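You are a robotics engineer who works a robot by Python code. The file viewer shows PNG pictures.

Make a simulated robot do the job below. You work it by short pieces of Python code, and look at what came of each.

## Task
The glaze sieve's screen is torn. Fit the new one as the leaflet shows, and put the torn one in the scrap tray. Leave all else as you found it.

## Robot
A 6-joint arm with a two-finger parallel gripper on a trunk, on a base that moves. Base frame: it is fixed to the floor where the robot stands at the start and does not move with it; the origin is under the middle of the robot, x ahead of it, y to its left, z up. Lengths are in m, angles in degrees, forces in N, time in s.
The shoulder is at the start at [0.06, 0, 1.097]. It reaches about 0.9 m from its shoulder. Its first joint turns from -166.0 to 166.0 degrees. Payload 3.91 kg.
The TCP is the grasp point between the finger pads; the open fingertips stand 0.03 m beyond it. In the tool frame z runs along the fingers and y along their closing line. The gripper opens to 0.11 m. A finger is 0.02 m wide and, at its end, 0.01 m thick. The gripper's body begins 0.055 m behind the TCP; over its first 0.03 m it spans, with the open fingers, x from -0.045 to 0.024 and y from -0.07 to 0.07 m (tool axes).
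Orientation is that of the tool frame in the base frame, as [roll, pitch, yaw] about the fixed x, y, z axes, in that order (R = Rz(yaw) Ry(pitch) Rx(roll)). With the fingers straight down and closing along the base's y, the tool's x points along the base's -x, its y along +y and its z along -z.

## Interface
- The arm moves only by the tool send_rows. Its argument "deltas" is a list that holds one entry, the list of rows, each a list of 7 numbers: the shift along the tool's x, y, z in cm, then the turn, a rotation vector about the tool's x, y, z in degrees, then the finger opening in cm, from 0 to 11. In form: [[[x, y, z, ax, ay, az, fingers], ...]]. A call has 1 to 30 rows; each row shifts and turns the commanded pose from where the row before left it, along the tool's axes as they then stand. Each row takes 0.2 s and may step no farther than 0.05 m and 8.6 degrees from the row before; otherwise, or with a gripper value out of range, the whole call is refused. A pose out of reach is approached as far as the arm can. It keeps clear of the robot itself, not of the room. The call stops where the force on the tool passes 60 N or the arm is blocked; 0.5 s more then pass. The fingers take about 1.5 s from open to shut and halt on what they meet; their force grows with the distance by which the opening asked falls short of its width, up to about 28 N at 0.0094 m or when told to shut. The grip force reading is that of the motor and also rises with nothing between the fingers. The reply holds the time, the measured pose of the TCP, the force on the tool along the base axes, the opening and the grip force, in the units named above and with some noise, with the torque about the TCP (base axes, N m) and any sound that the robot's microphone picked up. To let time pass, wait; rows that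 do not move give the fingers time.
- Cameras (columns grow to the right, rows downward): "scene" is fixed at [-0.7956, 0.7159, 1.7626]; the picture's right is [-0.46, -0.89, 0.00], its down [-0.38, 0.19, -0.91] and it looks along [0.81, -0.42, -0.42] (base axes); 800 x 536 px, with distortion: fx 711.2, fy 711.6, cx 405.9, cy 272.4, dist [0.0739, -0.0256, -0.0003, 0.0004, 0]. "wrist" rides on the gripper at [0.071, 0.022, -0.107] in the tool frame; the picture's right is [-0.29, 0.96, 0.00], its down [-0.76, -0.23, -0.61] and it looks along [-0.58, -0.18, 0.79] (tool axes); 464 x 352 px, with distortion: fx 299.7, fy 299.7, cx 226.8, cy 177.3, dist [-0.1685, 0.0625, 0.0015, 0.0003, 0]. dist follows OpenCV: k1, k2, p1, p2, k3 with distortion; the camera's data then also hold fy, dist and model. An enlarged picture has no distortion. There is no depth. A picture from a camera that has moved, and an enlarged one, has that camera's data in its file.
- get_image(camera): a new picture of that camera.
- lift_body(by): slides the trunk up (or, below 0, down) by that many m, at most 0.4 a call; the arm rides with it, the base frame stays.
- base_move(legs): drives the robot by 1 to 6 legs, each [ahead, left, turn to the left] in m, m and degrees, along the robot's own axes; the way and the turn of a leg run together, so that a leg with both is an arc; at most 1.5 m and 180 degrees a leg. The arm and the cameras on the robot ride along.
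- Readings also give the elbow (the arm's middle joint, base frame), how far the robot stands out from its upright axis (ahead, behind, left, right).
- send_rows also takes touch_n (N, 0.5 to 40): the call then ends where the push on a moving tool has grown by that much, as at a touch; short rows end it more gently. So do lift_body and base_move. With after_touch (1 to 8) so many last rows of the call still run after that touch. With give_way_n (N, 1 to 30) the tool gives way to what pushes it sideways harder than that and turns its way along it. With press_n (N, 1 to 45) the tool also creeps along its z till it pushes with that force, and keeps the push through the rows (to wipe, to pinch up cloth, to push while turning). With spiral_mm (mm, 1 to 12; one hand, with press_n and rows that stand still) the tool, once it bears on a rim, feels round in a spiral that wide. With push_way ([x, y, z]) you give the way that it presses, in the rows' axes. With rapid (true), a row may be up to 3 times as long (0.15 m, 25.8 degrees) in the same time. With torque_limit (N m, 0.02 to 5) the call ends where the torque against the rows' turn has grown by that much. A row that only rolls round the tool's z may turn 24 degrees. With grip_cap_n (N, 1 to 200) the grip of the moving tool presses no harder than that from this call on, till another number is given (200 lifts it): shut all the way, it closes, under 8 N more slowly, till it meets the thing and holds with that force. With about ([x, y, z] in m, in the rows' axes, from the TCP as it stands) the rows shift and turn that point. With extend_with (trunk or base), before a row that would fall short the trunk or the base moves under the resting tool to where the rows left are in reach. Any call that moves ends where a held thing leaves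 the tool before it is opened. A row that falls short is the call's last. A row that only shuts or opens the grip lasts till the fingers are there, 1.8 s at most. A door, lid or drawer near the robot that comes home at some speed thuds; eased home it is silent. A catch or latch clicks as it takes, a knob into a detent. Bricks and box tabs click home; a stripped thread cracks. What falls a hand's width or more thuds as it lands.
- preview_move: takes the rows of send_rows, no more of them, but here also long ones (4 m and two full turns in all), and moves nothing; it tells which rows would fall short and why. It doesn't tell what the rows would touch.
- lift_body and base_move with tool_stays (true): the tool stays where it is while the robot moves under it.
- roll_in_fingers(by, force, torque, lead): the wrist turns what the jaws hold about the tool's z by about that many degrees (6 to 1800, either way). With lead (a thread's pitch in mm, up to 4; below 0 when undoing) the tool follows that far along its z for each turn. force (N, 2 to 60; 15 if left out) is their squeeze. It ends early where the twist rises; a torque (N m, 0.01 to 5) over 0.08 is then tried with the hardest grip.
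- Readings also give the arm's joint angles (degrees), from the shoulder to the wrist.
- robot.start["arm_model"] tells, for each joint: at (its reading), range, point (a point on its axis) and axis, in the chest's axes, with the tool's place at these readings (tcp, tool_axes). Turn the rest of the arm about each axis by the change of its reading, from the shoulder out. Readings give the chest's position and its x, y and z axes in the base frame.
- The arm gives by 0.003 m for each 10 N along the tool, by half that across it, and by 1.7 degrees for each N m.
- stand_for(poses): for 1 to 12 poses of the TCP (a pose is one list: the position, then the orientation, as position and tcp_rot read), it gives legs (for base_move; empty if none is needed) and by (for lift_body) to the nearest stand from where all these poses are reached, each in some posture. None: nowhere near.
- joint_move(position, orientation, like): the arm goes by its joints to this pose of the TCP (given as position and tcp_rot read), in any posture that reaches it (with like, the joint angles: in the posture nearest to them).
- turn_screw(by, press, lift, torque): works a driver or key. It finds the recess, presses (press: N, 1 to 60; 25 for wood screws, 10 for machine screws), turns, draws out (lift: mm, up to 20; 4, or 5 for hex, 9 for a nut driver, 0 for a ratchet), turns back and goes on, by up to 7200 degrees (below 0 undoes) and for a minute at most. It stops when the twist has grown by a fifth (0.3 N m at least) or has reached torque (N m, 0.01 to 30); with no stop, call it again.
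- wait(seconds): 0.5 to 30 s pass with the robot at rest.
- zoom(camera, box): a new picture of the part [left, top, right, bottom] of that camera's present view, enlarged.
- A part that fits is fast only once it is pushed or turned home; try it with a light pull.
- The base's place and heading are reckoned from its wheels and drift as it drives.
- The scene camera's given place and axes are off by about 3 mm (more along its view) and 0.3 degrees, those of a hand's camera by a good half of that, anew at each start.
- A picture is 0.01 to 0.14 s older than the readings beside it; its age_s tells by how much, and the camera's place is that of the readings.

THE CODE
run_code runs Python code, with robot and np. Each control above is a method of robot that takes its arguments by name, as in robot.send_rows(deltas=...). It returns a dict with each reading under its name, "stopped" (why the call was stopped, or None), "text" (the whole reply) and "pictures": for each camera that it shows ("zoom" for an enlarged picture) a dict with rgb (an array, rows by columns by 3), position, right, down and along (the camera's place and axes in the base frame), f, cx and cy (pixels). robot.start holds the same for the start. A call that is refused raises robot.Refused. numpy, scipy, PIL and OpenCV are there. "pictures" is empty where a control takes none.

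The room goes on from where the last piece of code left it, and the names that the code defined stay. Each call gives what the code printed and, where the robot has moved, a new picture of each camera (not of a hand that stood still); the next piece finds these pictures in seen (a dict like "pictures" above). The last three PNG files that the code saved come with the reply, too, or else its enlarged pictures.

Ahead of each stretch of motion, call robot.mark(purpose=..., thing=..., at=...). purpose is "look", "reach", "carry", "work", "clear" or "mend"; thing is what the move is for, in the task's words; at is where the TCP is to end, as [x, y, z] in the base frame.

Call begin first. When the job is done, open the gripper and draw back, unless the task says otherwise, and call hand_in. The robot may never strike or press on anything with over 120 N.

Request:
begin()

```text
The code runs in /workdir/runs/start0.
time_s: 0.0
position: [0.3468, -0.2882, 1.2376]
tcp_rot: [-180.0, 0.1, 180.0]
contact_force: [-0.2, -0.1, 0.1]
moment: [-0.01, 0.0, -0.01]
finger_gap: 0.1099
grip_force: 0.2
joint angles: [45.1, 15.6, 0.0, 71.4, 0.0, 93.0, -45.1]
elbow: [0.1112, -0.0473, 1.4548]
trunk travel left (down, up): [-0.537, 0.053]
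robot x, y, heading: [-0.002, -0.0006, 0.1]
stands out: [0.402, 0.296, 0.296, 0.358]
chest position: [0.0011, 0.0002, 1.0956]
chest axes: [[1.0, 0.0, -0.0003], [0.0, 1.0, 0.0001], [0.0003, -0.0001, 1.0]]
at 0 s; pictures: scene, wrist
```

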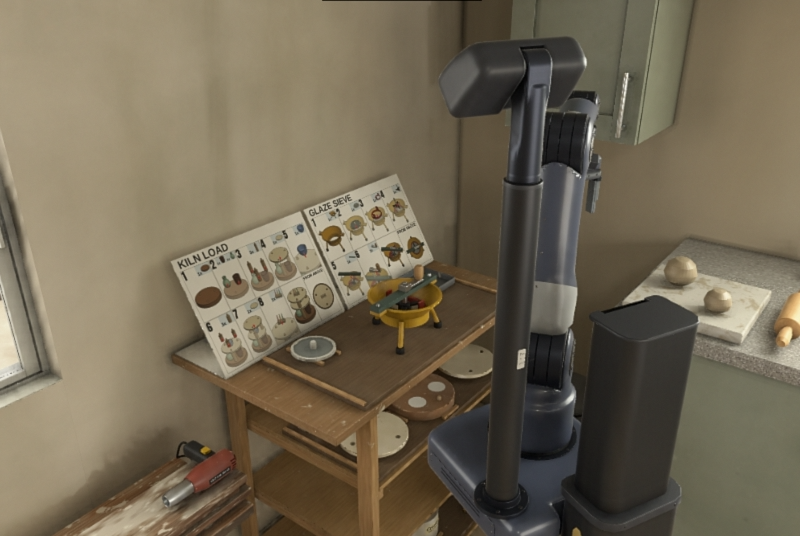

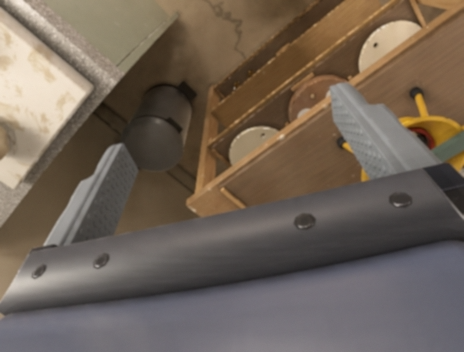

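```python
import numpy as np, cv2
from PIL import Image
print(robot.start.keys())
print(robot.start['arm_model'])
r=robot.zoom(camera='scene',box=[300,170,440,310]); Image.fromarray(r['pictures']['zoom']['rgb']).save('z1.png')
print({k:v for k,v in r['pictures']['zoom'].items() if k!='rgb'}, r['pictures']['zoom']['rgb'].shape)
r=robot.zoom(camera='scene',box=[345,250,470,370]); Image.fromarray(r['pictures']['zoom']['rgb']).save('z2.png')
r=robot.zoom(camera='scene',box=[160,160,520,480]); Image.fromarray(r['pictures']['zoom']['rgb']).save('z3.png')
```

```text
dict_keys(['stopped', 'text', 'time_s', 'position', 'tcp_rot', 'contact_force', 'moment', 'finger_gap', 'grip_force', 'joint angles', 'elbow', 'trunk travel left (down, up)', 'robot x, y, heading', 'stands out', 'chest position', 'chest axes', 'pictures', 'arm_model'])
{'at': [45.14, 15.65, 0.0, 71.38, 0.0, 92.97, -45.14], 'range': [[-164.0, 164.0], [-84.0, 118.0], [0.0, 0.0], [2.0, 152.0], [-164.0, 164.0], [-115.0, 115.0], [-172.0, 172.0]], 'point': [[0.0598, 0.0001, -0.1655], [0.0597, 0.0001, 0.0002], [0.0805, -0.0208, 0.1053], [0.1085, -0.049, 0.3588], [0.1853, -0.1262, 0.3344], [0.3463, -0.2879, 0.3464], [0.3463, -0.2879, 0.2764]], 'axis': [[0.0003, -0.0001, -1.0], [0.7088, 0.7054, 0.0001], [0.0, 0.0, 0.0], [0.7088, 0.7054, 0.0001], [0.7044, -0.7079, 0.0521], [0.7089, 0.7054, 0.0], [0.0002, -0.0002, -1.0]], 'slides': [False, False, False, False, False, False, False], 'tcp': [0.3463, -0.288, 0.1414], 'tool_axes': [[-1.0, 0.0001, -0.0002], [0.0001, 1.0, -0.0002], [0.0002, -0.0002, -1.0]]}
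{'position': array([-0.7956,  0.7159,  1.7626]), 'right': array([-0.4592, -0.8883,  0.    ]), 'down': array([-0.375 ,  0.1939, -0.9065]), 'along': array([ 0.8053, -0.4163, -0.4222]), 'f': 2736.2, 'cx': 537.8, 'cy': 392.9, 'age_s': 0.053} (538, 800, 3)
at 0 s; pictures: z1.png, z2.png, z3.png
```

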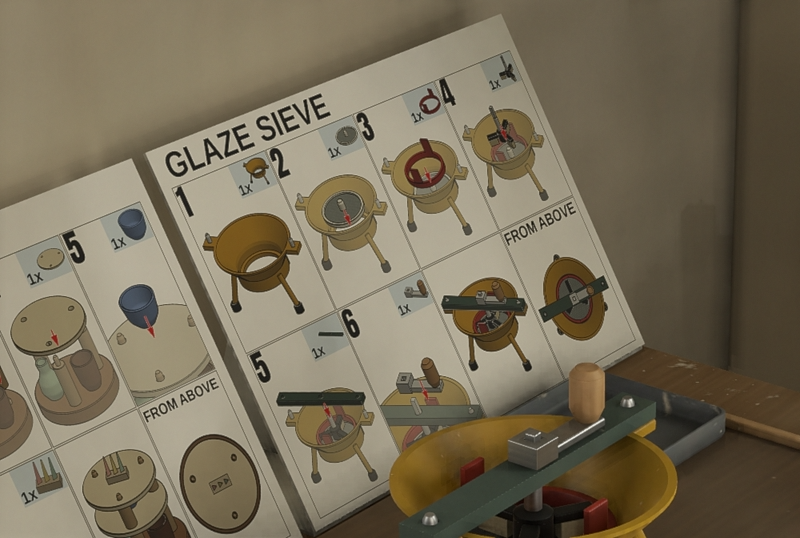

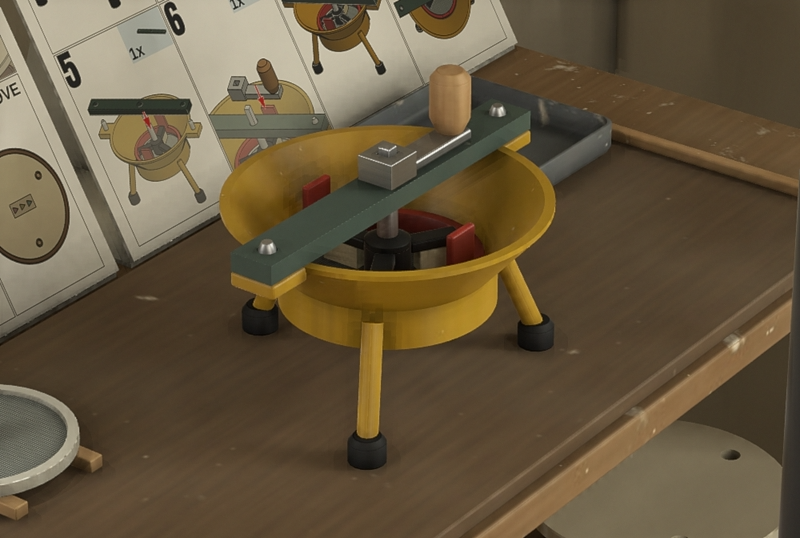

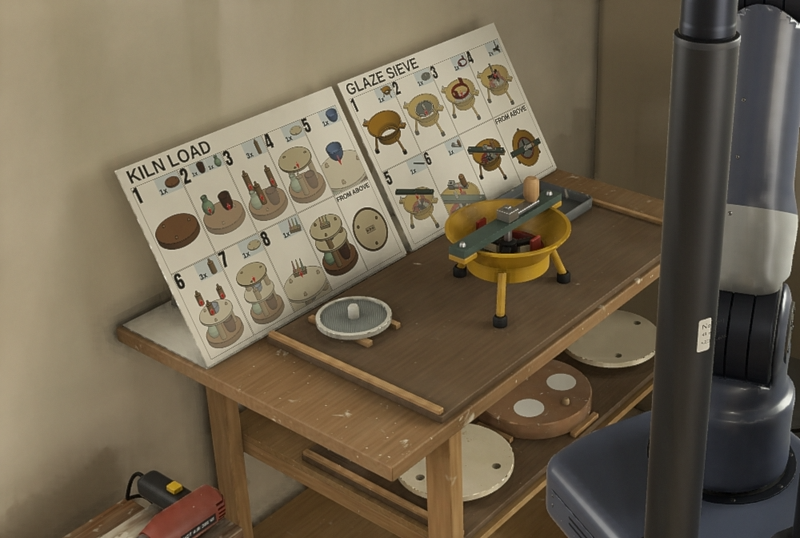

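```python
def zs(box,name,cam='scene'):
    r=robot.zoom(camera=cam,box=box); p=r['pictures']['zoom']; Image.fromarray(p['rgb']).save(name); return p
zs([312,200,372,256],'z1.png');zs([362,180,422,236],'z2.png');zs([325,245,395,305],'z3.png')
```

```text
at 0 s; pictures: z1.png, z2.png, z3.png
```

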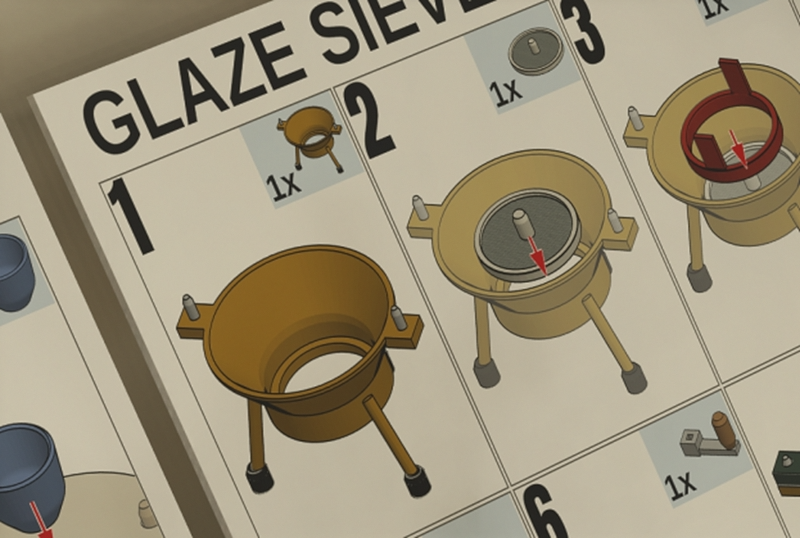

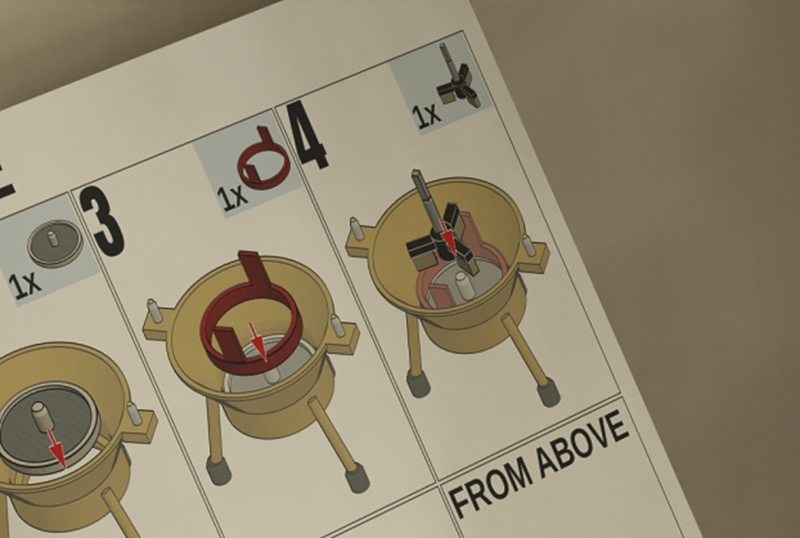

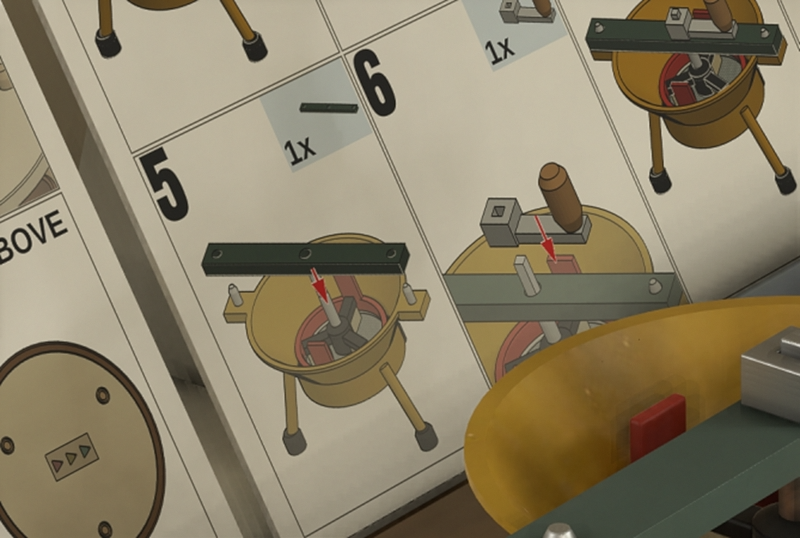

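```python
zs([375,225,435,275],'z1.png');zs([280,325,350,375],'z2.png');zs([370,258,460,328],'z3.png')
```

```text
at 0 s; pictures: z1.png, z2.png, z3.png
```

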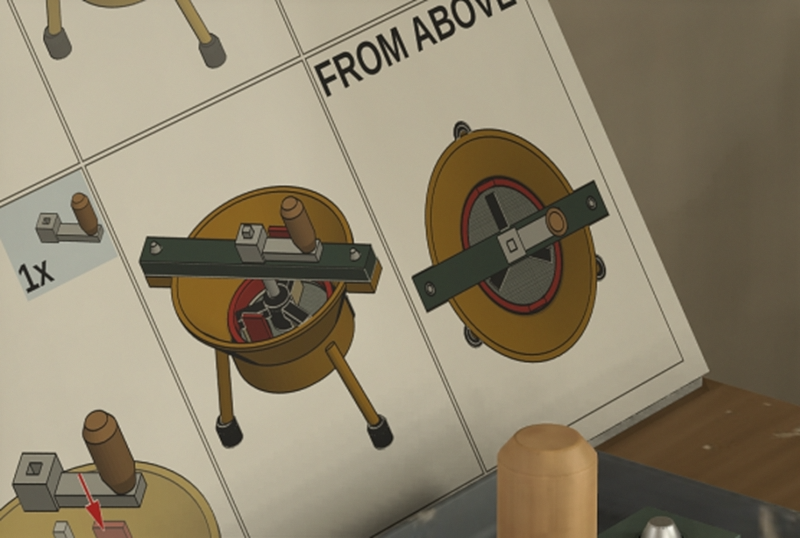

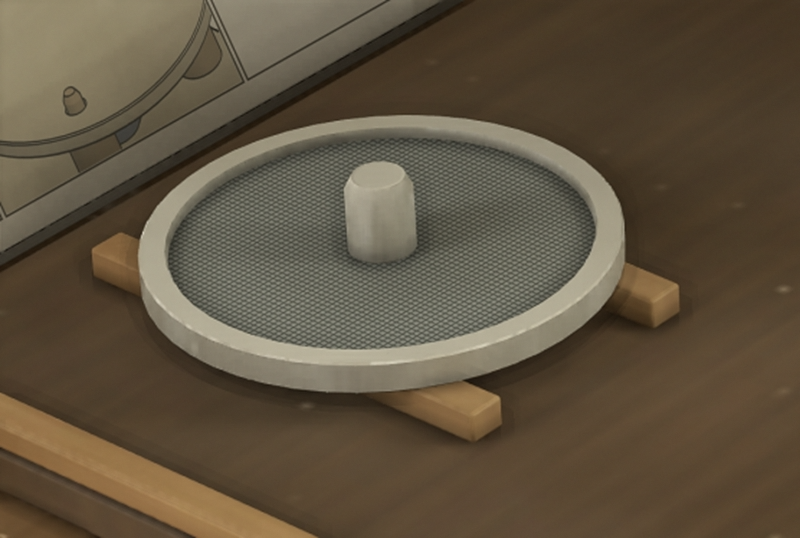

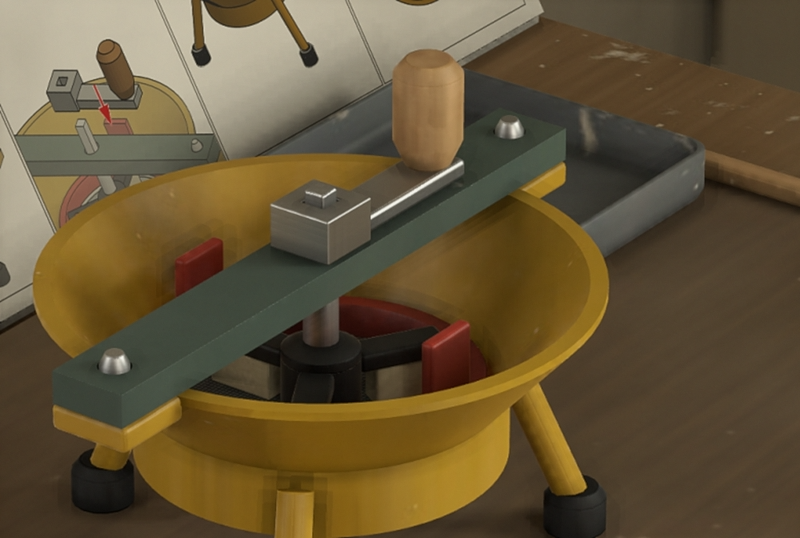

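```python
w=robot.get_image(camera='wrist')['pictures']['wrist']
print({k:v for k,v in w.items() if k!='rgb'})
s=robot.get_image(camera='scene')['pictures']['scene']
print({k:v for k,v in s.items() if k!='rgb'})
zw=zs([320,70,464,190],'z1.png','wrist'); print({k:v for k,v in zw.items() if k!='rgb'})
zw2=zs([160,0,464,240],'z2.png','wrist'); print({k:v for k,v in zw2.items() if k!='rgb'})
zs3=zs([330,230,530,420],'z3.png'); print({k:v for k,v in zs3.items() if k!='rgb'})
```

```text
{'position': array([ 0.2754, -0.2668,  1.3452]), 'right': array([ 2.899e-01,  9.570e-01, -8.000e-04]), 'down': array([ 0.7609, -0.23  ,  0.6068]), 'along': array([ 0.5806, -0.1765, -0.7949]), 'f': 299.7, 'cx': 226.8, 'cy': 177.3, 'fy': 299.7, 'dist': array([-0.1685,  0.0625,  0.0015,  0.0003,  0.    ]), 'model': 'radial', 'age_s': 0.027}
{'position': array([-0.7956,  0.7159,  1.7626]), 'right': array([-0.4592, -0.8883,  0.    ]), 'down': array([-0.375 ,  0.1939, -0.9065]), 'along': array([ 0.8053, -0.4163, -0.4222]), 'f': 711.2, 'cx': 405.9, 'cy': 272.4, 'fy': 711.6, 'dist': array([ 0.0739, -0.0256, -0.0003,  0.0004,  0.    ]), 'model': 'radial', 'age_s': 0.053}
{'position': array([ 0.2754, -0.2668,  1.3452]), 'right': array([ 2.899e-01,  9.570e-01, -8.000e-04]), 'down': array([ 0.7609, -0.23  ,  0.6068]), 'along': array([ 0.5806, -0.1765, -0.7949]), 'f': 794.1, 'cx': -244.2, 'cy': 318.3, 'age_s': 0.027}
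{'position': array([ 0.2754, -0.2668,  1.3452]), 'right': array([ 2.899e-01,  9.570e-01, -8.000e-04]), 'down': array([ 0.7609, -0.23  ,  0.6068]), 'along': array([ 0.5806, -0.1765, -0.7949]), 'f': 393.9, 'cx': 109.3, 'cy': 263.9, 'age_s': 0.027}
{'position': array([-0.7956,  0.7159,  1.7626]), 'right': array([-0.4592, -0.8883,  0.    ]), 'down': array([-0.375 ,  0.1939, -0.9065]), 'along': array([ 0.8053, -0.4163, -0.4222]), 'f': 2018.6, 'cx': 331.8, 'cy': 120.2, 'age_s': 0.053}
at 0 s; pictures: z1.png, z2.png, z3.png
```

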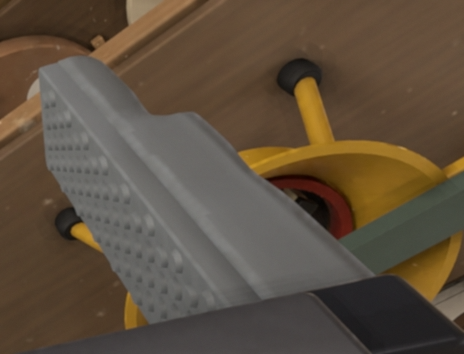

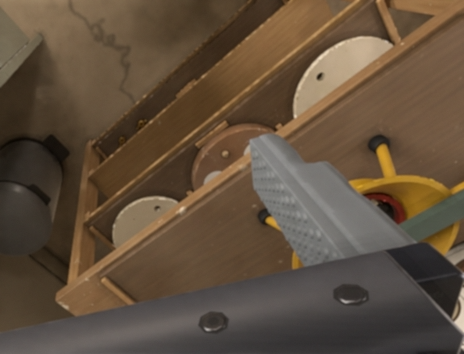

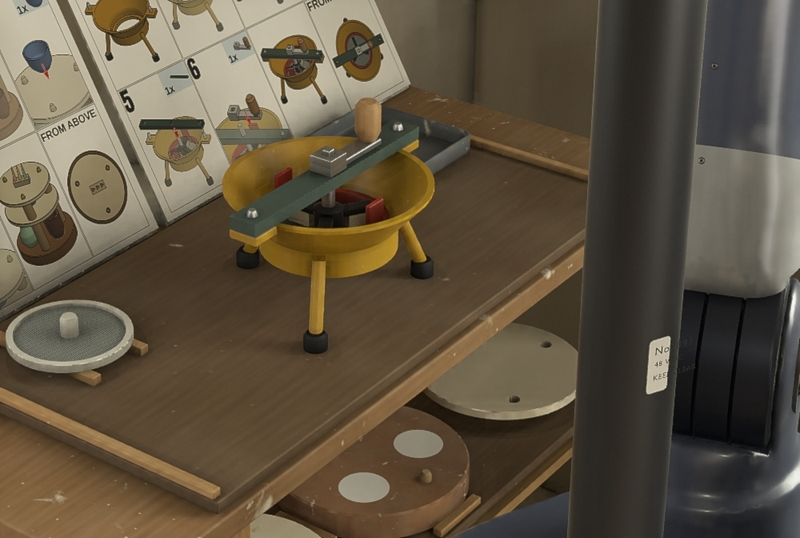

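```python
def ray(p,u,v):
    if 'dist' in p and p.get('dist') is not None:
        K=np.array([[p['f'],0,p['cx']],[0,p.get('fy',p['f']),p['cy']],[0,0,1]])
        x,y=cv2.undistortPointsIter(np.array([[[u,v]]],float),K,np.array(p['dist'],float),None,None,(3,100,1e-10))[0,0]
    else:
        x=(u-p['cx'])/p['f']; y=(v-p['cy'])/p['f']
    d=x*np.array(p['right'])+y*np.array(p['down'])+np.array(p['along'])
    return np.array(p['position'],float), d/np.linalg.norm(d)
def proj(p,X):
    X=np.atleast_2d(X)-np.array(p['position'])
    c=np.stack([X@p['right'],X@p['down'],X@p['along']],1)
    if 'dist' in p and p.get('dist') is not None:
        K=np.array([[p['f'],0,p['cx']],[0,p.get('fy',p['f']),p['cy']],[0,0,1]])
        return cv2.projectPoints(c,np.zeros(3),np.zeros(3),K,np.array(p['dist'],float))[0][:,0]
    return np.stack([p['cx']+p['f']*c[:,0]/c[:,2],p['cy']+p['f']*c[:,1]/c[:,2]],1)
def tri(*obs):
    A=np.zeros((3,3));b=np.zeros(3);rs=[]
    for p,u,v in obs:
        o,d=ray(p,u,v);M=np.eye(3)-np.outer(d,d);A+=M;b+=M@o;rs.append((o,M))
    X=np.linalg.solve(A,b)
    return X,[float(np.linalg.norm(M@(X-o))) for o,M in rs]
def onz(p,u,v,z):
    o,d=ray(p,u,v);return o+d*(z-o[2])/d[2]
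np.set_printoptions(precision=4,suppress=True)
print(tri((zw,299,77),(zs3,316,341)))
print(tri((zw,68,223),(zs3,422,266)))
```

```text
(array([0.5666, 0.0236, 0.8327]), [0.004771348308278806, 0.004771348308278773])
(array([ 0.64  , -0.1277,  0.8314]), [0.007138992639776145, 0.007138992639776159])
at 0 s; pictures: none, as the robot has not moved
```

```python
for zt in (0.82,):
  for n,(u,v) in dict(footN=(316,347),footR=(422,272),footB=(248,263),boardcorner=(219,508),boardedge=(583,242),railR0=(472,146),railR1=(585,178),railL0=(0,398),railL1=(215,497),traycorner=(470,155),leafL=(165,225),leafR=(410,88),screen=(70,345)).items():
    print(n,onz(zs3,u,v,zt))
print('screen rim',onz(zs3,6,335,0.84),onz(zs3,134,335,0.84),onz(zs3,70,335,0.84))
print(robot.start['text'])
```

```text
footN [0.5836 0.0188 0.82  ]
footR [ 0.6587 -0.1326  0.82  ]
footB [0.7508 0.0071 0.82  ]
boardcorner [0.404  0.1952 0.82  ]
boardedge [ 0.6384 -0.3023  0.82  ]
railR0 [ 0.8746 -0.3174  0.82  ]
railR1 [ 0.7544 -0.3824  0.82  ]
railL0 [0.6334 0.2961 0.82  ]
railL1 [0.4187 0.192  0.82  ]
traycorner [ 0.8565 -0.3041  0.82  ]
leafL [0.8591 0.0473 0.82  ]
leafR [ 1.0388 -0.3332  0.82  ]
screen [0.6874 0.2123 0.82  ]
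screen rim [0.6977 0.2671 0.84  ] [0.6459 0.1669 0.84  ] [0.6718 0.217  0.84  ]
time_s: 0.0
position: [0.3468, -0.2882, 1.2376]
tcp_rot: [-180.0, 0.1, 180.0]
contact_force: [-0.2, -0.1, 0.1]
moment: [-0.01, 0.0, -0.01]
finger_gap: 0.1099
grip_force: 0.2
joint angles: [45.1, 15.6, 0.0, 71.4, 0.0, 93.0, -45.1]
elbow: [0.1112, -0.0473, 1.4548]
trunk travel left (down, up): [-0.537, 0.053]
robot x, y, heading: [-0.002, -0.0006, 0.1]
stands out: [0.402, 0.296, 0.296, 0.358]
chest position: [0.0011, 0.0002, 1.0956]
chest axes: [[1.0, 0.0, -0.0003], [0.0, 1.0, 0.0001], [0.0003, -0.0001, 1.0]]
at 0 s; pictures: none, as the robot has not moved
```

```python
za=zs([0,0,240,240],'z1.png','wrist')
zb=zs([560,200,800,536],'z2.png')
zc=zs([160,330,560,536],'z3.png')
print(robot.stand_for(poses=[[0.885,-0.19,0.87,180,0,205],[0.885,-0.19,0.97,180,0,205],[0.665,-0.035,1.1,180,0,205],[0.672,0.217,0.85,180,0,205]]))
```

```text
{'stopped': None, 'text': 'legs: [[0.225, -0.225, 0.0]]\nby: 0.0', 'legs': [[0.225, -0.225, 0.0]], 'by': 0.0, 'pictures': {}}
at 0 s; pictures: scene, wrist, z1.png, z2.png, z3.png
```

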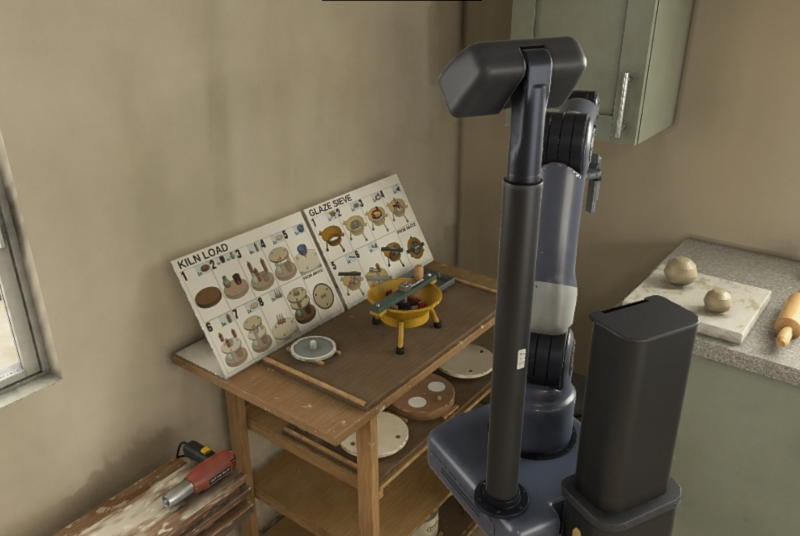

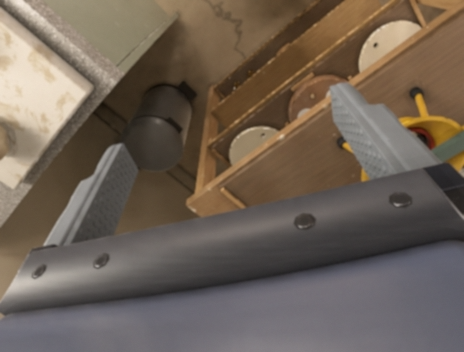

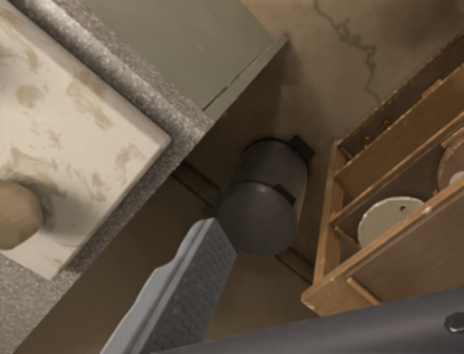

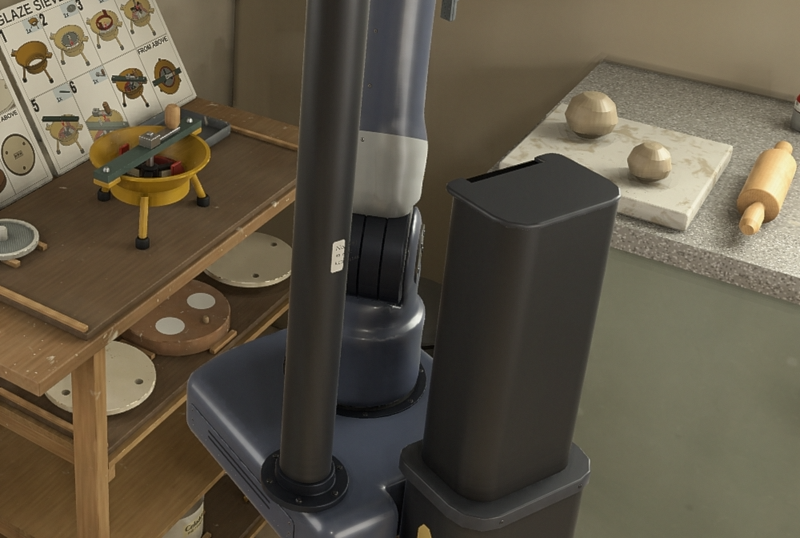

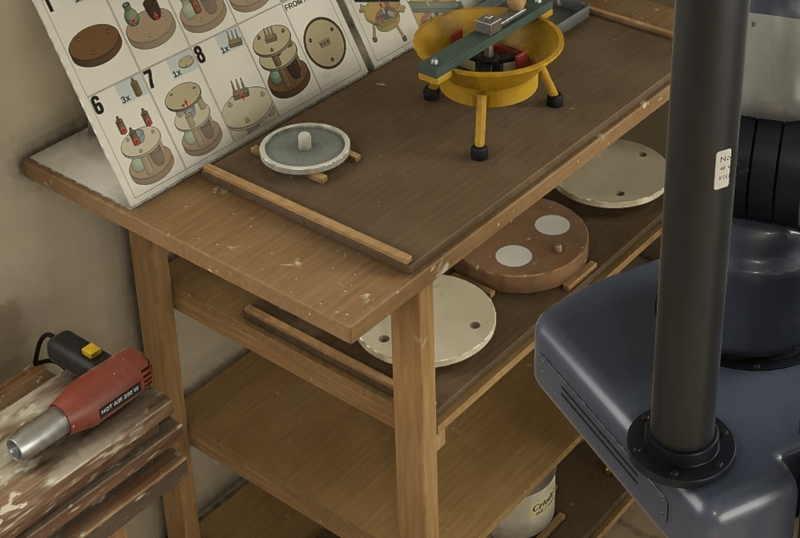

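```python
print('marble corner',tri((za,172,140),(zb,497,170)))
print('marble far',tri((za,52,279),(zb,563,102)))
for z in (0.88,0.92):
  print(z,'counter corner',onz(za,213,122,z),'edge',onz(za,70,0,z),onz(zb,800,298,z),onz(zb,612,240,z))
print('cab floor',onz(za,287,40,0.0),onz(za,255,0,0.0))
print('bin',onz(za,303,148,0.02),'table leg',onz(za,335,143,0.0))
print('table corner R',onz(za,303,298,0.81))
print('table corner L',onz(zc,352,330,0.81), onz(zc,670,88,0.81))
print('leg top',onz(zc,434,290,0.78))
```

```text
marble corner (array([ 0.3638, -0.4915,  0.934 ]), [0.004149588148756021, 0.004149588148755986])
marble far (array([ 0.4694, -0.727 ,  0.9584]), [0.0008377210932419689, 0.0008377210932421452])
0.88 counter corner [ 0.3682 -0.4678  0.88  ] edge [ 0.2218 -0.5433  0.88  ] [-0.0344 -0.668   0.88  ] [ 0.1921 -0.5597  0.88  ]
0.92 counter corner [ 0.3602 -0.4505  0.92  ] edge [ 0.2264 -0.5195  0.92  ] [-0.0689 -0.6053  0.92  ] [ 0.1474 -0.5019  0.92  ]
cab floor [ 0.3914 -0.5151  0.    ] [ 0.2727 -0.5632  0.    ]
bin [ 0.7089 -0.586   0.02  ] table leg [ 0.731  -0.4778  0.    ]
table corner R [ 0.7135 -0.4989  0.81  ]
table corner L [0.3496 0.2879 0.81  ] [ 0.638  -0.3041  0.81  ]
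leg top [0.4093 0.1652 0.78  ]
at 0 s; pictures: none, as the robot has not moved
```

```python
zS=zs([360,255,460,362],'z1.png')
zT=zs([400,258,470,305],'z2.png')
zN=zs([280,325,350,375],'z3.png')
```

```text
at 0 s; pictures: z1.png, z2.png, z3.png
```

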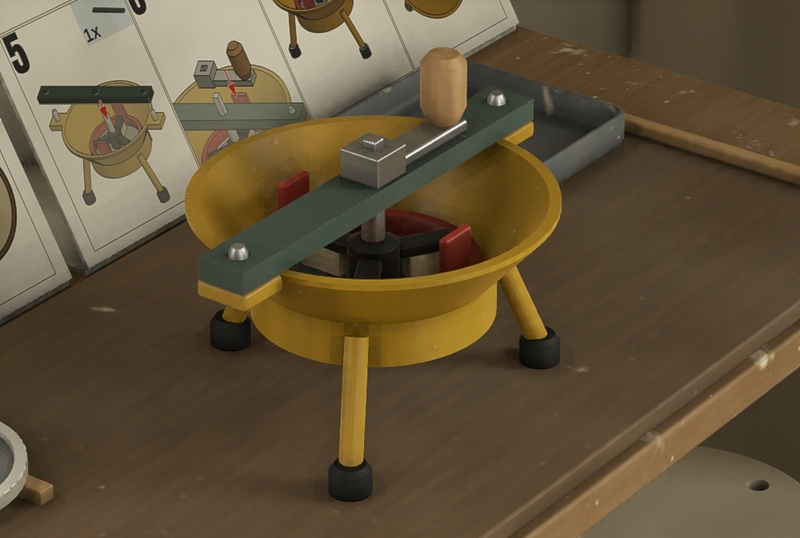

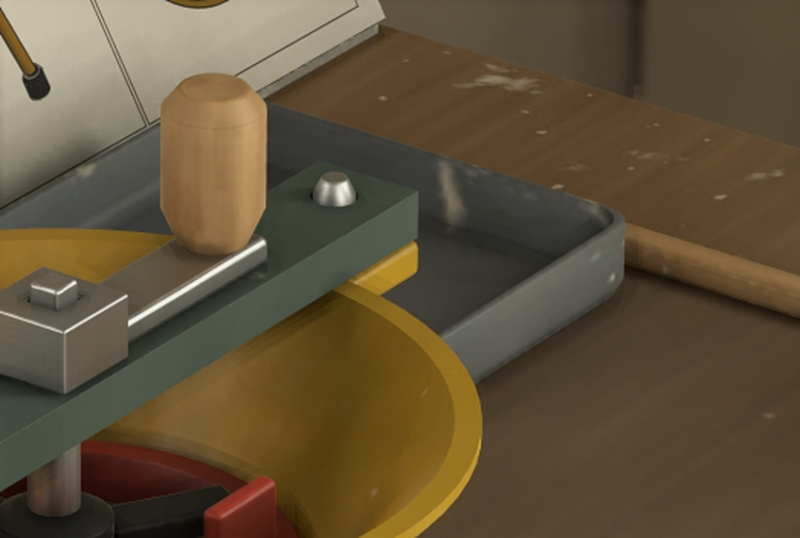

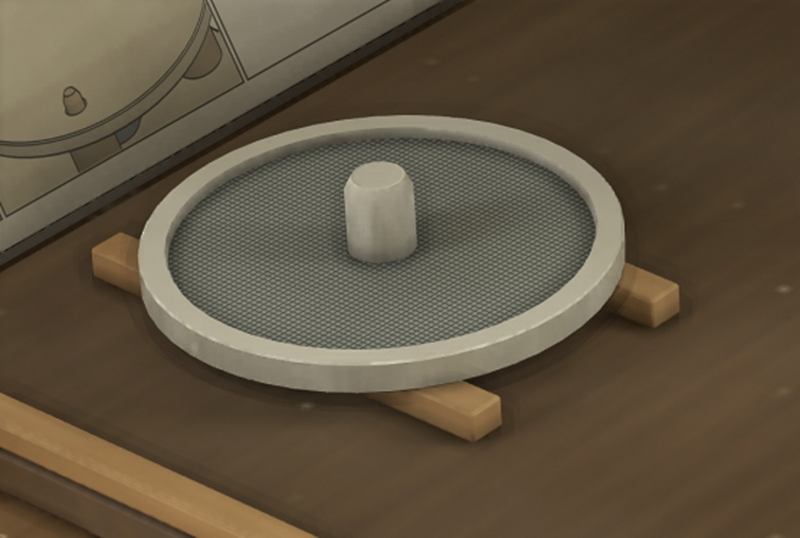

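```python
F=np.array([onz(zS,350,490,0.82),onz(zS,539,358,0.82),onz(zS,230,340,0.82)]);print(F,F.mean(0),np.linalg.norm(F-F.mean(0),axis=1))
C=F.mean(0)
def onaxis(p,u,v,C):
    o,d=ray(p,u,v);t=((C[:2]-o[:2])@d[:2])/(d[:2]@d[:2]);return o+t*d
print('shaft top',onaxis(zS,372,139,C),'hub top',onaxis(zS,373,146,C),'brush hub top',onaxis(zS,373,240,C),'rim centre',onaxis(zS,373,197,C))
zb_=0.955
for z in (0.95,0.955,0.96):
    a=onz(zS,238,256,z);b=onz(zS,497,102,z);print(z,a,b,(a+b)/2,np.linalg.norm(a-b),np.degrees(np.arctan2(*(a-b)[[1,0]])))
for z in (0.845,):
    print('tray',onz(zT,630,212,z),onz(zT,255,95,z),onz(zT,0,207,z),onz(zT,445,333,z),onz(zS,332,115,z))
```

```text
[[ 0.5835  0.0195  0.82  ]
 [ 0.6575 -0.1317  0.82  ]
 [ 0.7516  0.0071  0.82  ]] [ 0.6642 -0.035   0.82  ] [0.0974 0.0969 0.097 ]
shaft top [ 0.6644 -0.0347  0.9691] hub top [ 0.6642 -0.0351  0.9651] brush hub top [ 0.6642 -0.0351  0.9112] rim centre [ 0.6642 -0.0351  0.936 ]
0.95 [0.6128 0.0655 0.95  ] [ 0.7092 -0.1326  0.95  ] [ 0.661  -0.0336  0.95  ] 0.22027654987310774 115.9379629261481
0.955 [0.6042 0.0695 0.955 ] [ 0.6999 -0.1274  0.955 ] [ 0.652  -0.0289  0.955 ] 0.21892116869003436 115.9379629261481
0.96 [0.5955 0.0735 0.96  ] [ 0.6906 -0.1222  0.96  ] [ 0.6431 -0.0243  0.96  ] 0.2175657875069608 115.93796292614813
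tray [ 0.8602 -0.3072  0.845 ] [ 0.9712 -0.2548  0.845 ] [ 0.9394 -0.1608  0.845 ] [ 0.8197 -0.2278  0.845 ] [ 0.9329 -0.1459  0.845 ]
at 0 s; pictures: none, as the robot has not moved
```

```python
th=np.radians(26.0)
V=np.array([[np.sin(th)/th,-(1-np.cos(th))/th],[(1-np.cos(th))/th,np.sin(th)/th]])
al=np.linalg.solve(V,np.array([0.185,-0.14]));print(al)
robot.mark(purpose='reach',thing="glaze sieve's crank",at=[0.623,-0.247,1.238])
r=robot.base_move(legs=[[float(al[0]),float(al[1]),26.0]])
print(r['text'])
```

```text
[ 0.15   -0.1796]
time_s: 2.1
position: [0.623, -0.2504, 1.2385]
tcp_rot: [-180.0, 0.0, -154.0]
contact_force: [-0.2, -0.8, 0.1]
moment: [0.04, 0.03, 0.0]
finger_gap: 0.1099
grip_force: 0.2
joint angles: [45.1, 15.7, 0.0, 71.4, 0.0, 93.0, -45.1]
elbow: [0.3057, -0.1432, 1.457]
trunk travel left (down, up): [-0.537, 0.053]
robot x, y, heading: [0.1902, -0.139, 25.9]
stands out: [0.402, 0.296, 0.296, 0.358]
chest position: [0.1853, -0.1427, 1.0961]
chest axes: [[0.8992, 0.4376, -0.0003], [-0.4376, 0.8992, 0.0001], [0.0003, 0.0, 1.0]]
at 2 s; pictures: scene, wrist
```

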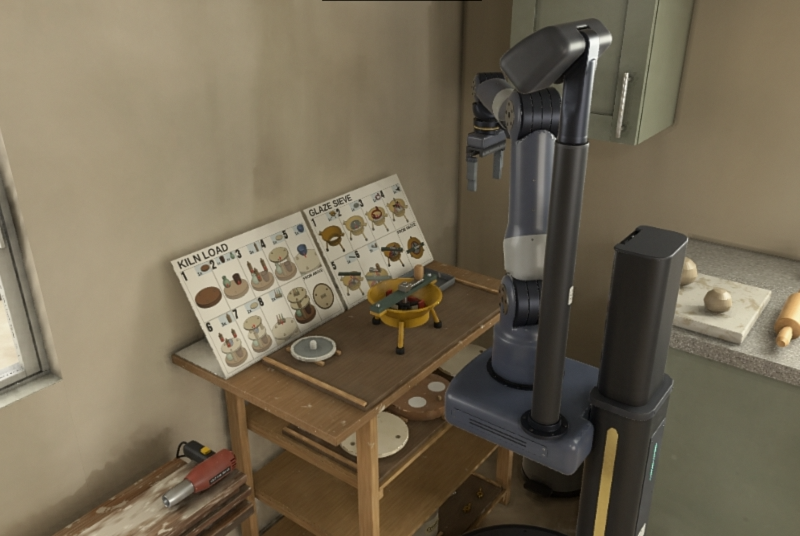

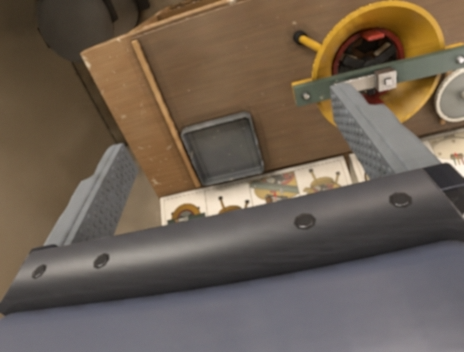

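```python
w1=seen['wrist']
w1a=zs([160,95,280,200],'z1.png','wrist')
w1b=zs([285,0,464,140],'z2.png','wrist')
w1c=zs([335,40,425,110],'z3.png','wrist')
print({k:v for k,v in w1.items() if k!='rgb'})
```

```text
{'position': array([ 0.5495, -0.2613,  1.3448]), 'right': array([-0.1571,  0.9876, -0.0005]), 'down': array([0.7846, 0.1252, 0.6073]), 'along': array([ 0.5998,  0.095 , -0.7945]), 'f': 299.7, 'cx': 226.8, 'cy': 177.3, 'fy': 299.7, 'dist': array([-0.1685,  0.0625,  0.0015,  0.0003,  0.    ]), 'model': 'radial', 'age_s': 0.046}
at 2 s; pictures: z1.png, z2.png, z3.png
```

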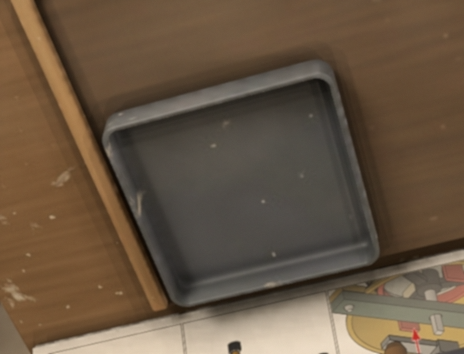

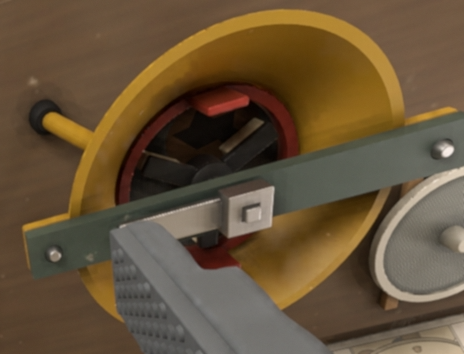

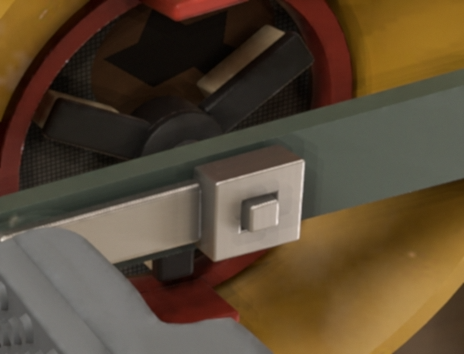

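```python
pinL=tri((w1b,445,150),(zS,238,246));pinR=tri((w1b,54,255),(zS,497,94));sh=tri((w1c,264,215),(zS,372,139))
print(pinL,pinR,sh)
TH=np.radians(25.9);U=np.array([np.cos(TH),np.sin(TH),0]);Vv=np.array([-np.sin(TH),np.cos(TH),0])
def uv(X):return np.array([X@U,X@Vv,X[2]])
for n,(a,b) in dict(tr1=(102,133),tr2=(333,74),tr3=(381,262),tr4=(175,309)).items(): print(n,uv(onz(w1a,a,b,0.845)))
for n,(a,b) in dict(fl1=(125,135),fl2=(322,82),fl3=(358,240),fl4=(187,281)).items(): print(n,uv(onz(w1a,a,b,0.823)))
print(uv(pinL[0]),uv(pinR[0]),uv(sh[0]))
zG=zs([450,70,540,200],'z1.png')
zf1=zs([90,130,150,190],'z2.png','wrist');zf2=zs([315,72,385,132],'z3.png','wrist')
```

```text
(array([0.5954, 0.0692, 0.9611]), [0.004903406597092586, 0.00490340659709279]) (array([ 0.6886, -0.1266,  0.9615]), [0.005584100020135653, 0.005584100020135671]) (array([ 0.6422, -0.028 ,  0.9768]), [0.005152718297536118, 0.005152718297535847])
tr1 [ 0.6203 -0.6394  0.845 ]
tr2 [ 0.623  -0.5044  0.845 ]
tr3 [ 0.7559 -0.507   0.845 ]
tr4 [ 0.7543 -0.6431  0.845 ]
fl1 [ 0.6361 -0.634   0.823 ]
fl2 [ 0.6367 -0.513   0.823 ]
fl3 [ 0.751  -0.5187  0.823 ]
fl4 [ 0.7505 -0.6349  0.823 ]
[ 0.5658 -0.1978  0.9611] [ 0.5642 -0.4146  0.9615] [ 0.5655 -0.3057  0.9768]
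at 2 s; pictures: z1.png, z2.png, z3.png
```

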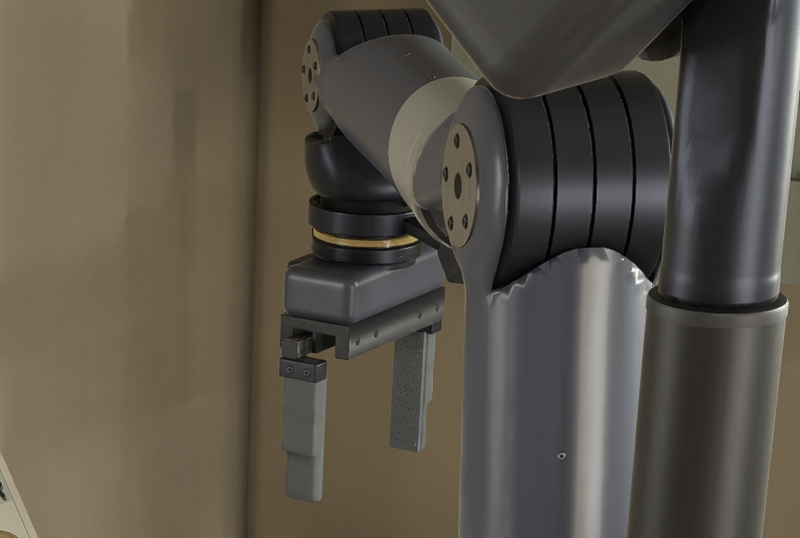

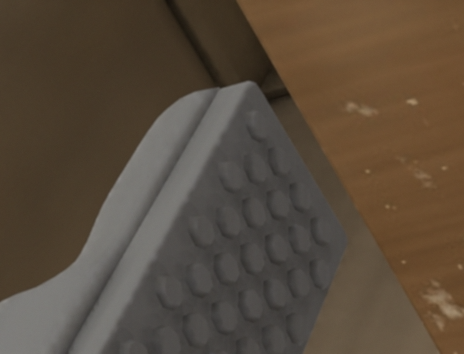

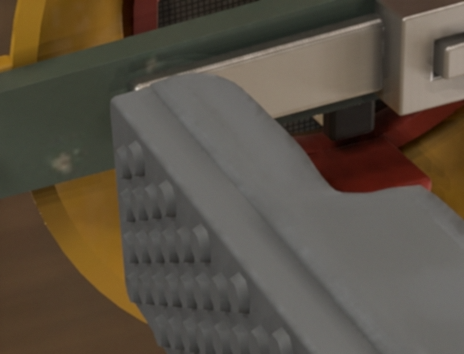

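```python
from scipy.spatial.transform import Rotation as Rot, Slerp
def W(u,v,z): return u*U+v*Vv+np.array([0,0,z])
def Rh(h): return Rot.from_euler('z',h,degrees=True).as_matrix()@np.diag([-1.,1,-1])
def Rr(r): return Rot.from_euler('xyz',r['tcp_rot'],degrees=True).as_matrix()
cmd={'p':np.array(r['position']),'R':Rr(r),'g':11.0}
def mkrows(wps,step=0.035,astep=7.5,blend=0.03,ease=True,start=None):
    # wps: list of (pos,R,grip cm); smooth path with rounded corners
    st=start or cmd
    P=[st['p']]+[np.array(w[0],float) for w in wps];Rs=[st['R']]+[w[1] for w in wps];G=[st['g']]+[w[2] for w in wps]
    n=len(wps);S=[];
    L=[np.linalg.norm(P[i+1]-P[i]) for i in range(n)]
    bl=[0]+[min(blend,0.45*L[i],0.45*L[i+1]) for i in range(n-1)]+[0]
    ts=np.linspace(0,n,400*n+1);pts=[];rots=[];gs=[]
    sl=Slerp(np.arange(n+1),Rot.from_matrix(Rs))
    for t in ts:
        i=min(int(t),n-1);f=t-i;p=P[i]+(P[i+1]-P[i])*f;d0=f*L[i];d1=(1-f)*L[i]
        k=None
        if d0<bl[i]:k=i;q=0.5+0.5*d0/bl[i]
        elif d1<bl[i+1]:k=i+1;q=0.5-0.5*d1/bl[i+1]
        if k is not None:
            A=P[k]+(P[k-1]-P[k])*bl[k]/L[k-1];B=P[k]+(P[k+1]-P[k])*bl[k]/L[k]
            p=(1-q)**2*A+2*q*(1-q)*P[k]+q*q*B
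        pts.append(p);gs.append(G[i]+(G[i+1]-G[i])*f)
    pts=np.array(pts);rots=sl(ts)
    ds=np.maximum(np.linalg.norm(np.diff(pts,axis=0),axis=1)/step,np.degrees((rots[:-1].inv()*rots[1:]).magnitude())/astep)
    ds=np.maximum(ds,np.abs(np.diff(gs))/1.3)+1e-9
    cs=np.r_[0,np.cumsum(ds)];T=cs[-1]
    if ease and T>2.0:
        N=int(np.ceil(T+1.6));wv=np.ones(N);wv[0]=0.45;wv[-1]=0.25;wv[-2]=0.7
    else:
        N=max(1,int(np.ceil(T-1e-3)));wv=np.ones(N)
    tt=np.cumsum(wv)/wv.sum()*T
    rows=[];p0=st['p'];R0=st['R'];poses=[]
    for x in tt:
        p=np.array([np.interp(x,cs,pts[:,j]) for j in range(3)]);t=min(np.interp(x,cs,ts),n);R=sl(t).as_matrix();g=float(np.interp(x,cs,gs))
        rows.append([*(R0.T@(p-p0)*100),*Rot.from_matrix(R0.T@R).as_rotvec(degrees=True),min(11,max(0,g))]);p0,R0=p,R;poses.append((p,R,g))
    return [[float(round(a,4)) for a in row] for row in rows],poses
def show(r):
    Rm=Rr(r)
    print('t',r['time_s'],'uvz',uv(np.array(r['position'])),'rot',r['tcp_rot'],'F',r['contact_force'],'M',r['moment'],'gap',r['finger_gap'],'gf',r['grip_force'],'stop',r['stopped'],'| cmd',uv(cmd['p']))
    ex=[l for l in r['text'].split('\n') if l.split(':')[0] not in ('time_s','position','tcp_rot','contact_force','moment','finger_gap','grip_force','joint angles','elbow','trunk travel left (down, up)','robot x, y, heading','stands out','chest position','chest axes')]
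    if ex: print('   ',ex)
def go(wps,step=0.035,astep=7.5,blend=0.03,ease=True,hold=0,**kw):
    global r
    rows,poses=mkrows(wps,step,astep,blend,ease)
    rows+= [[0,0,0,0,0,0,rows[-1][6]]]*hold
    assert len(rows)<=30,len(rows)
    r=robot.send_rows(deltas=[rows],**kw)
    if r['stopped']:
        cmd['p']=np.array(r['position']);cmd['R']=Rr(r);cmd['g']=wps[-1][2]
    else:
        cmd['p'],cmd['R'],cmd['g']=np.array(wps[-1][0],float),wps[-1][1],wps[-1][2]
    show(r);return r
def grip(g,hold=0,**kw):
    global r
    r=robot.send_rows(deltas=[[[0,0,0,0,0,0,g]]*(1+hold)],**kw);cmd['g']=g;show(r);return r
H0=25.9-90
tgt=W(0.5655,-0.3057,1.09)
rows,_=mkrows([(tgt,Rh(H0),6.0)])
print(len(rows),robot.preview_move(deltas=[rows])['text'])
robot.mark(purpose='reach',thing="glaze sieve's crank",at=tgt.tolist())
go([(tgt,Rh(H0),6.0)]);print(r['joint angles'])
```

```text
14 every row is in reach
t 5.6 uvz [ 0.5665 -0.3058  1.0901] rot [-179.9, -0.1, 115.7] F [0.1, -0.6, 1.0] M [0.02, 0.03, -0.01] gap 0.06 gf 0.0 stop None | cmd [ 0.5655 -0.3057  1.09  ]
    ["joints allow a turn about the tool's z of: [90.0, -240.0]"]
[13.6, 22.6, 0.0, 88.8, 0.1, 68.8, 76.6]
at 6 s; pictures: scene, wrist
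```

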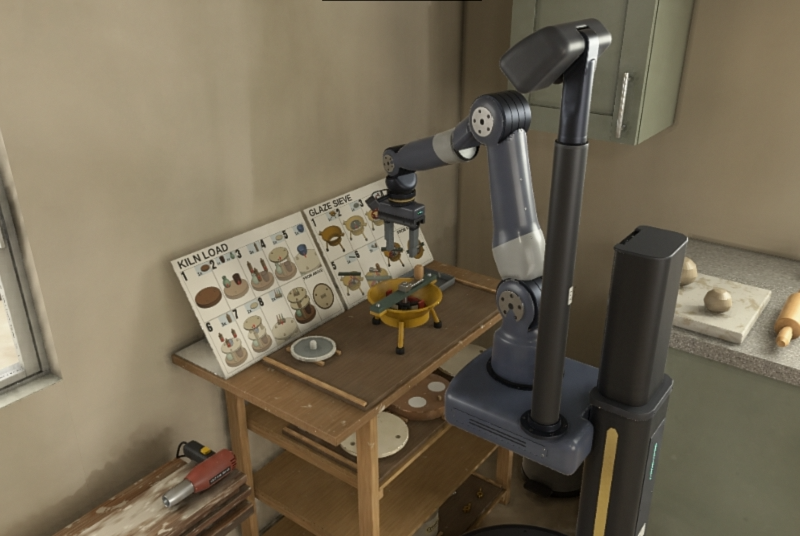

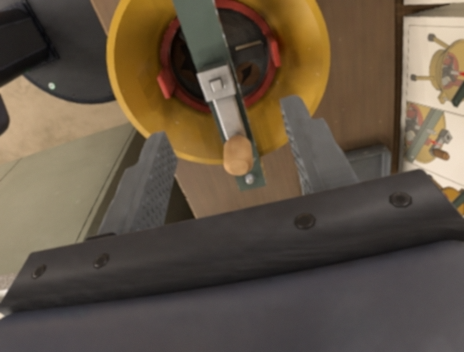

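```python
def zavg(box,name,cam='wrist',n=4,up=2):
    ps=[robot.zoom(camera=cam,box=box)['pictures']['zoom'] for i in range(n)]
    p=dict(ps[0]);p['rgb']=np.mean([q['rgb'].astype(float) for q in ps],0).round().astype(np.uint8)
    for k in ('position','right','down','along'): p[k]=np.mean([q[k] for q in ps],0)
    if up!=1:
        p['rgb']=cv2.resize(p['rgb'],None,fx=up,fy=up,interpolation=cv2.INTER_CUBIC)
        p['f']*=up;p['cx']=(p['cx']+0.5)*up-0.5;p['cy']=(p['cy']+0.5)*up-0.5
    p['spread']=np.std([q['position'] for q in ps],0)
    if name: Image.fromarray(p['rgb']).save(name)
    return p
w2a=zavg([178,50,258,110],'z1.png');print(w2a['spread'],w2a['position'])
w2b=zavg([205,130,285,195],'z2.png')
w2c=zavg([100,0,340,180],'z3.png')
```

```text
[0. 0. 0.] [0.6311 0.0457 1.1965]
at 6 s; pictures: z1.png, z2.png, z3.png
```

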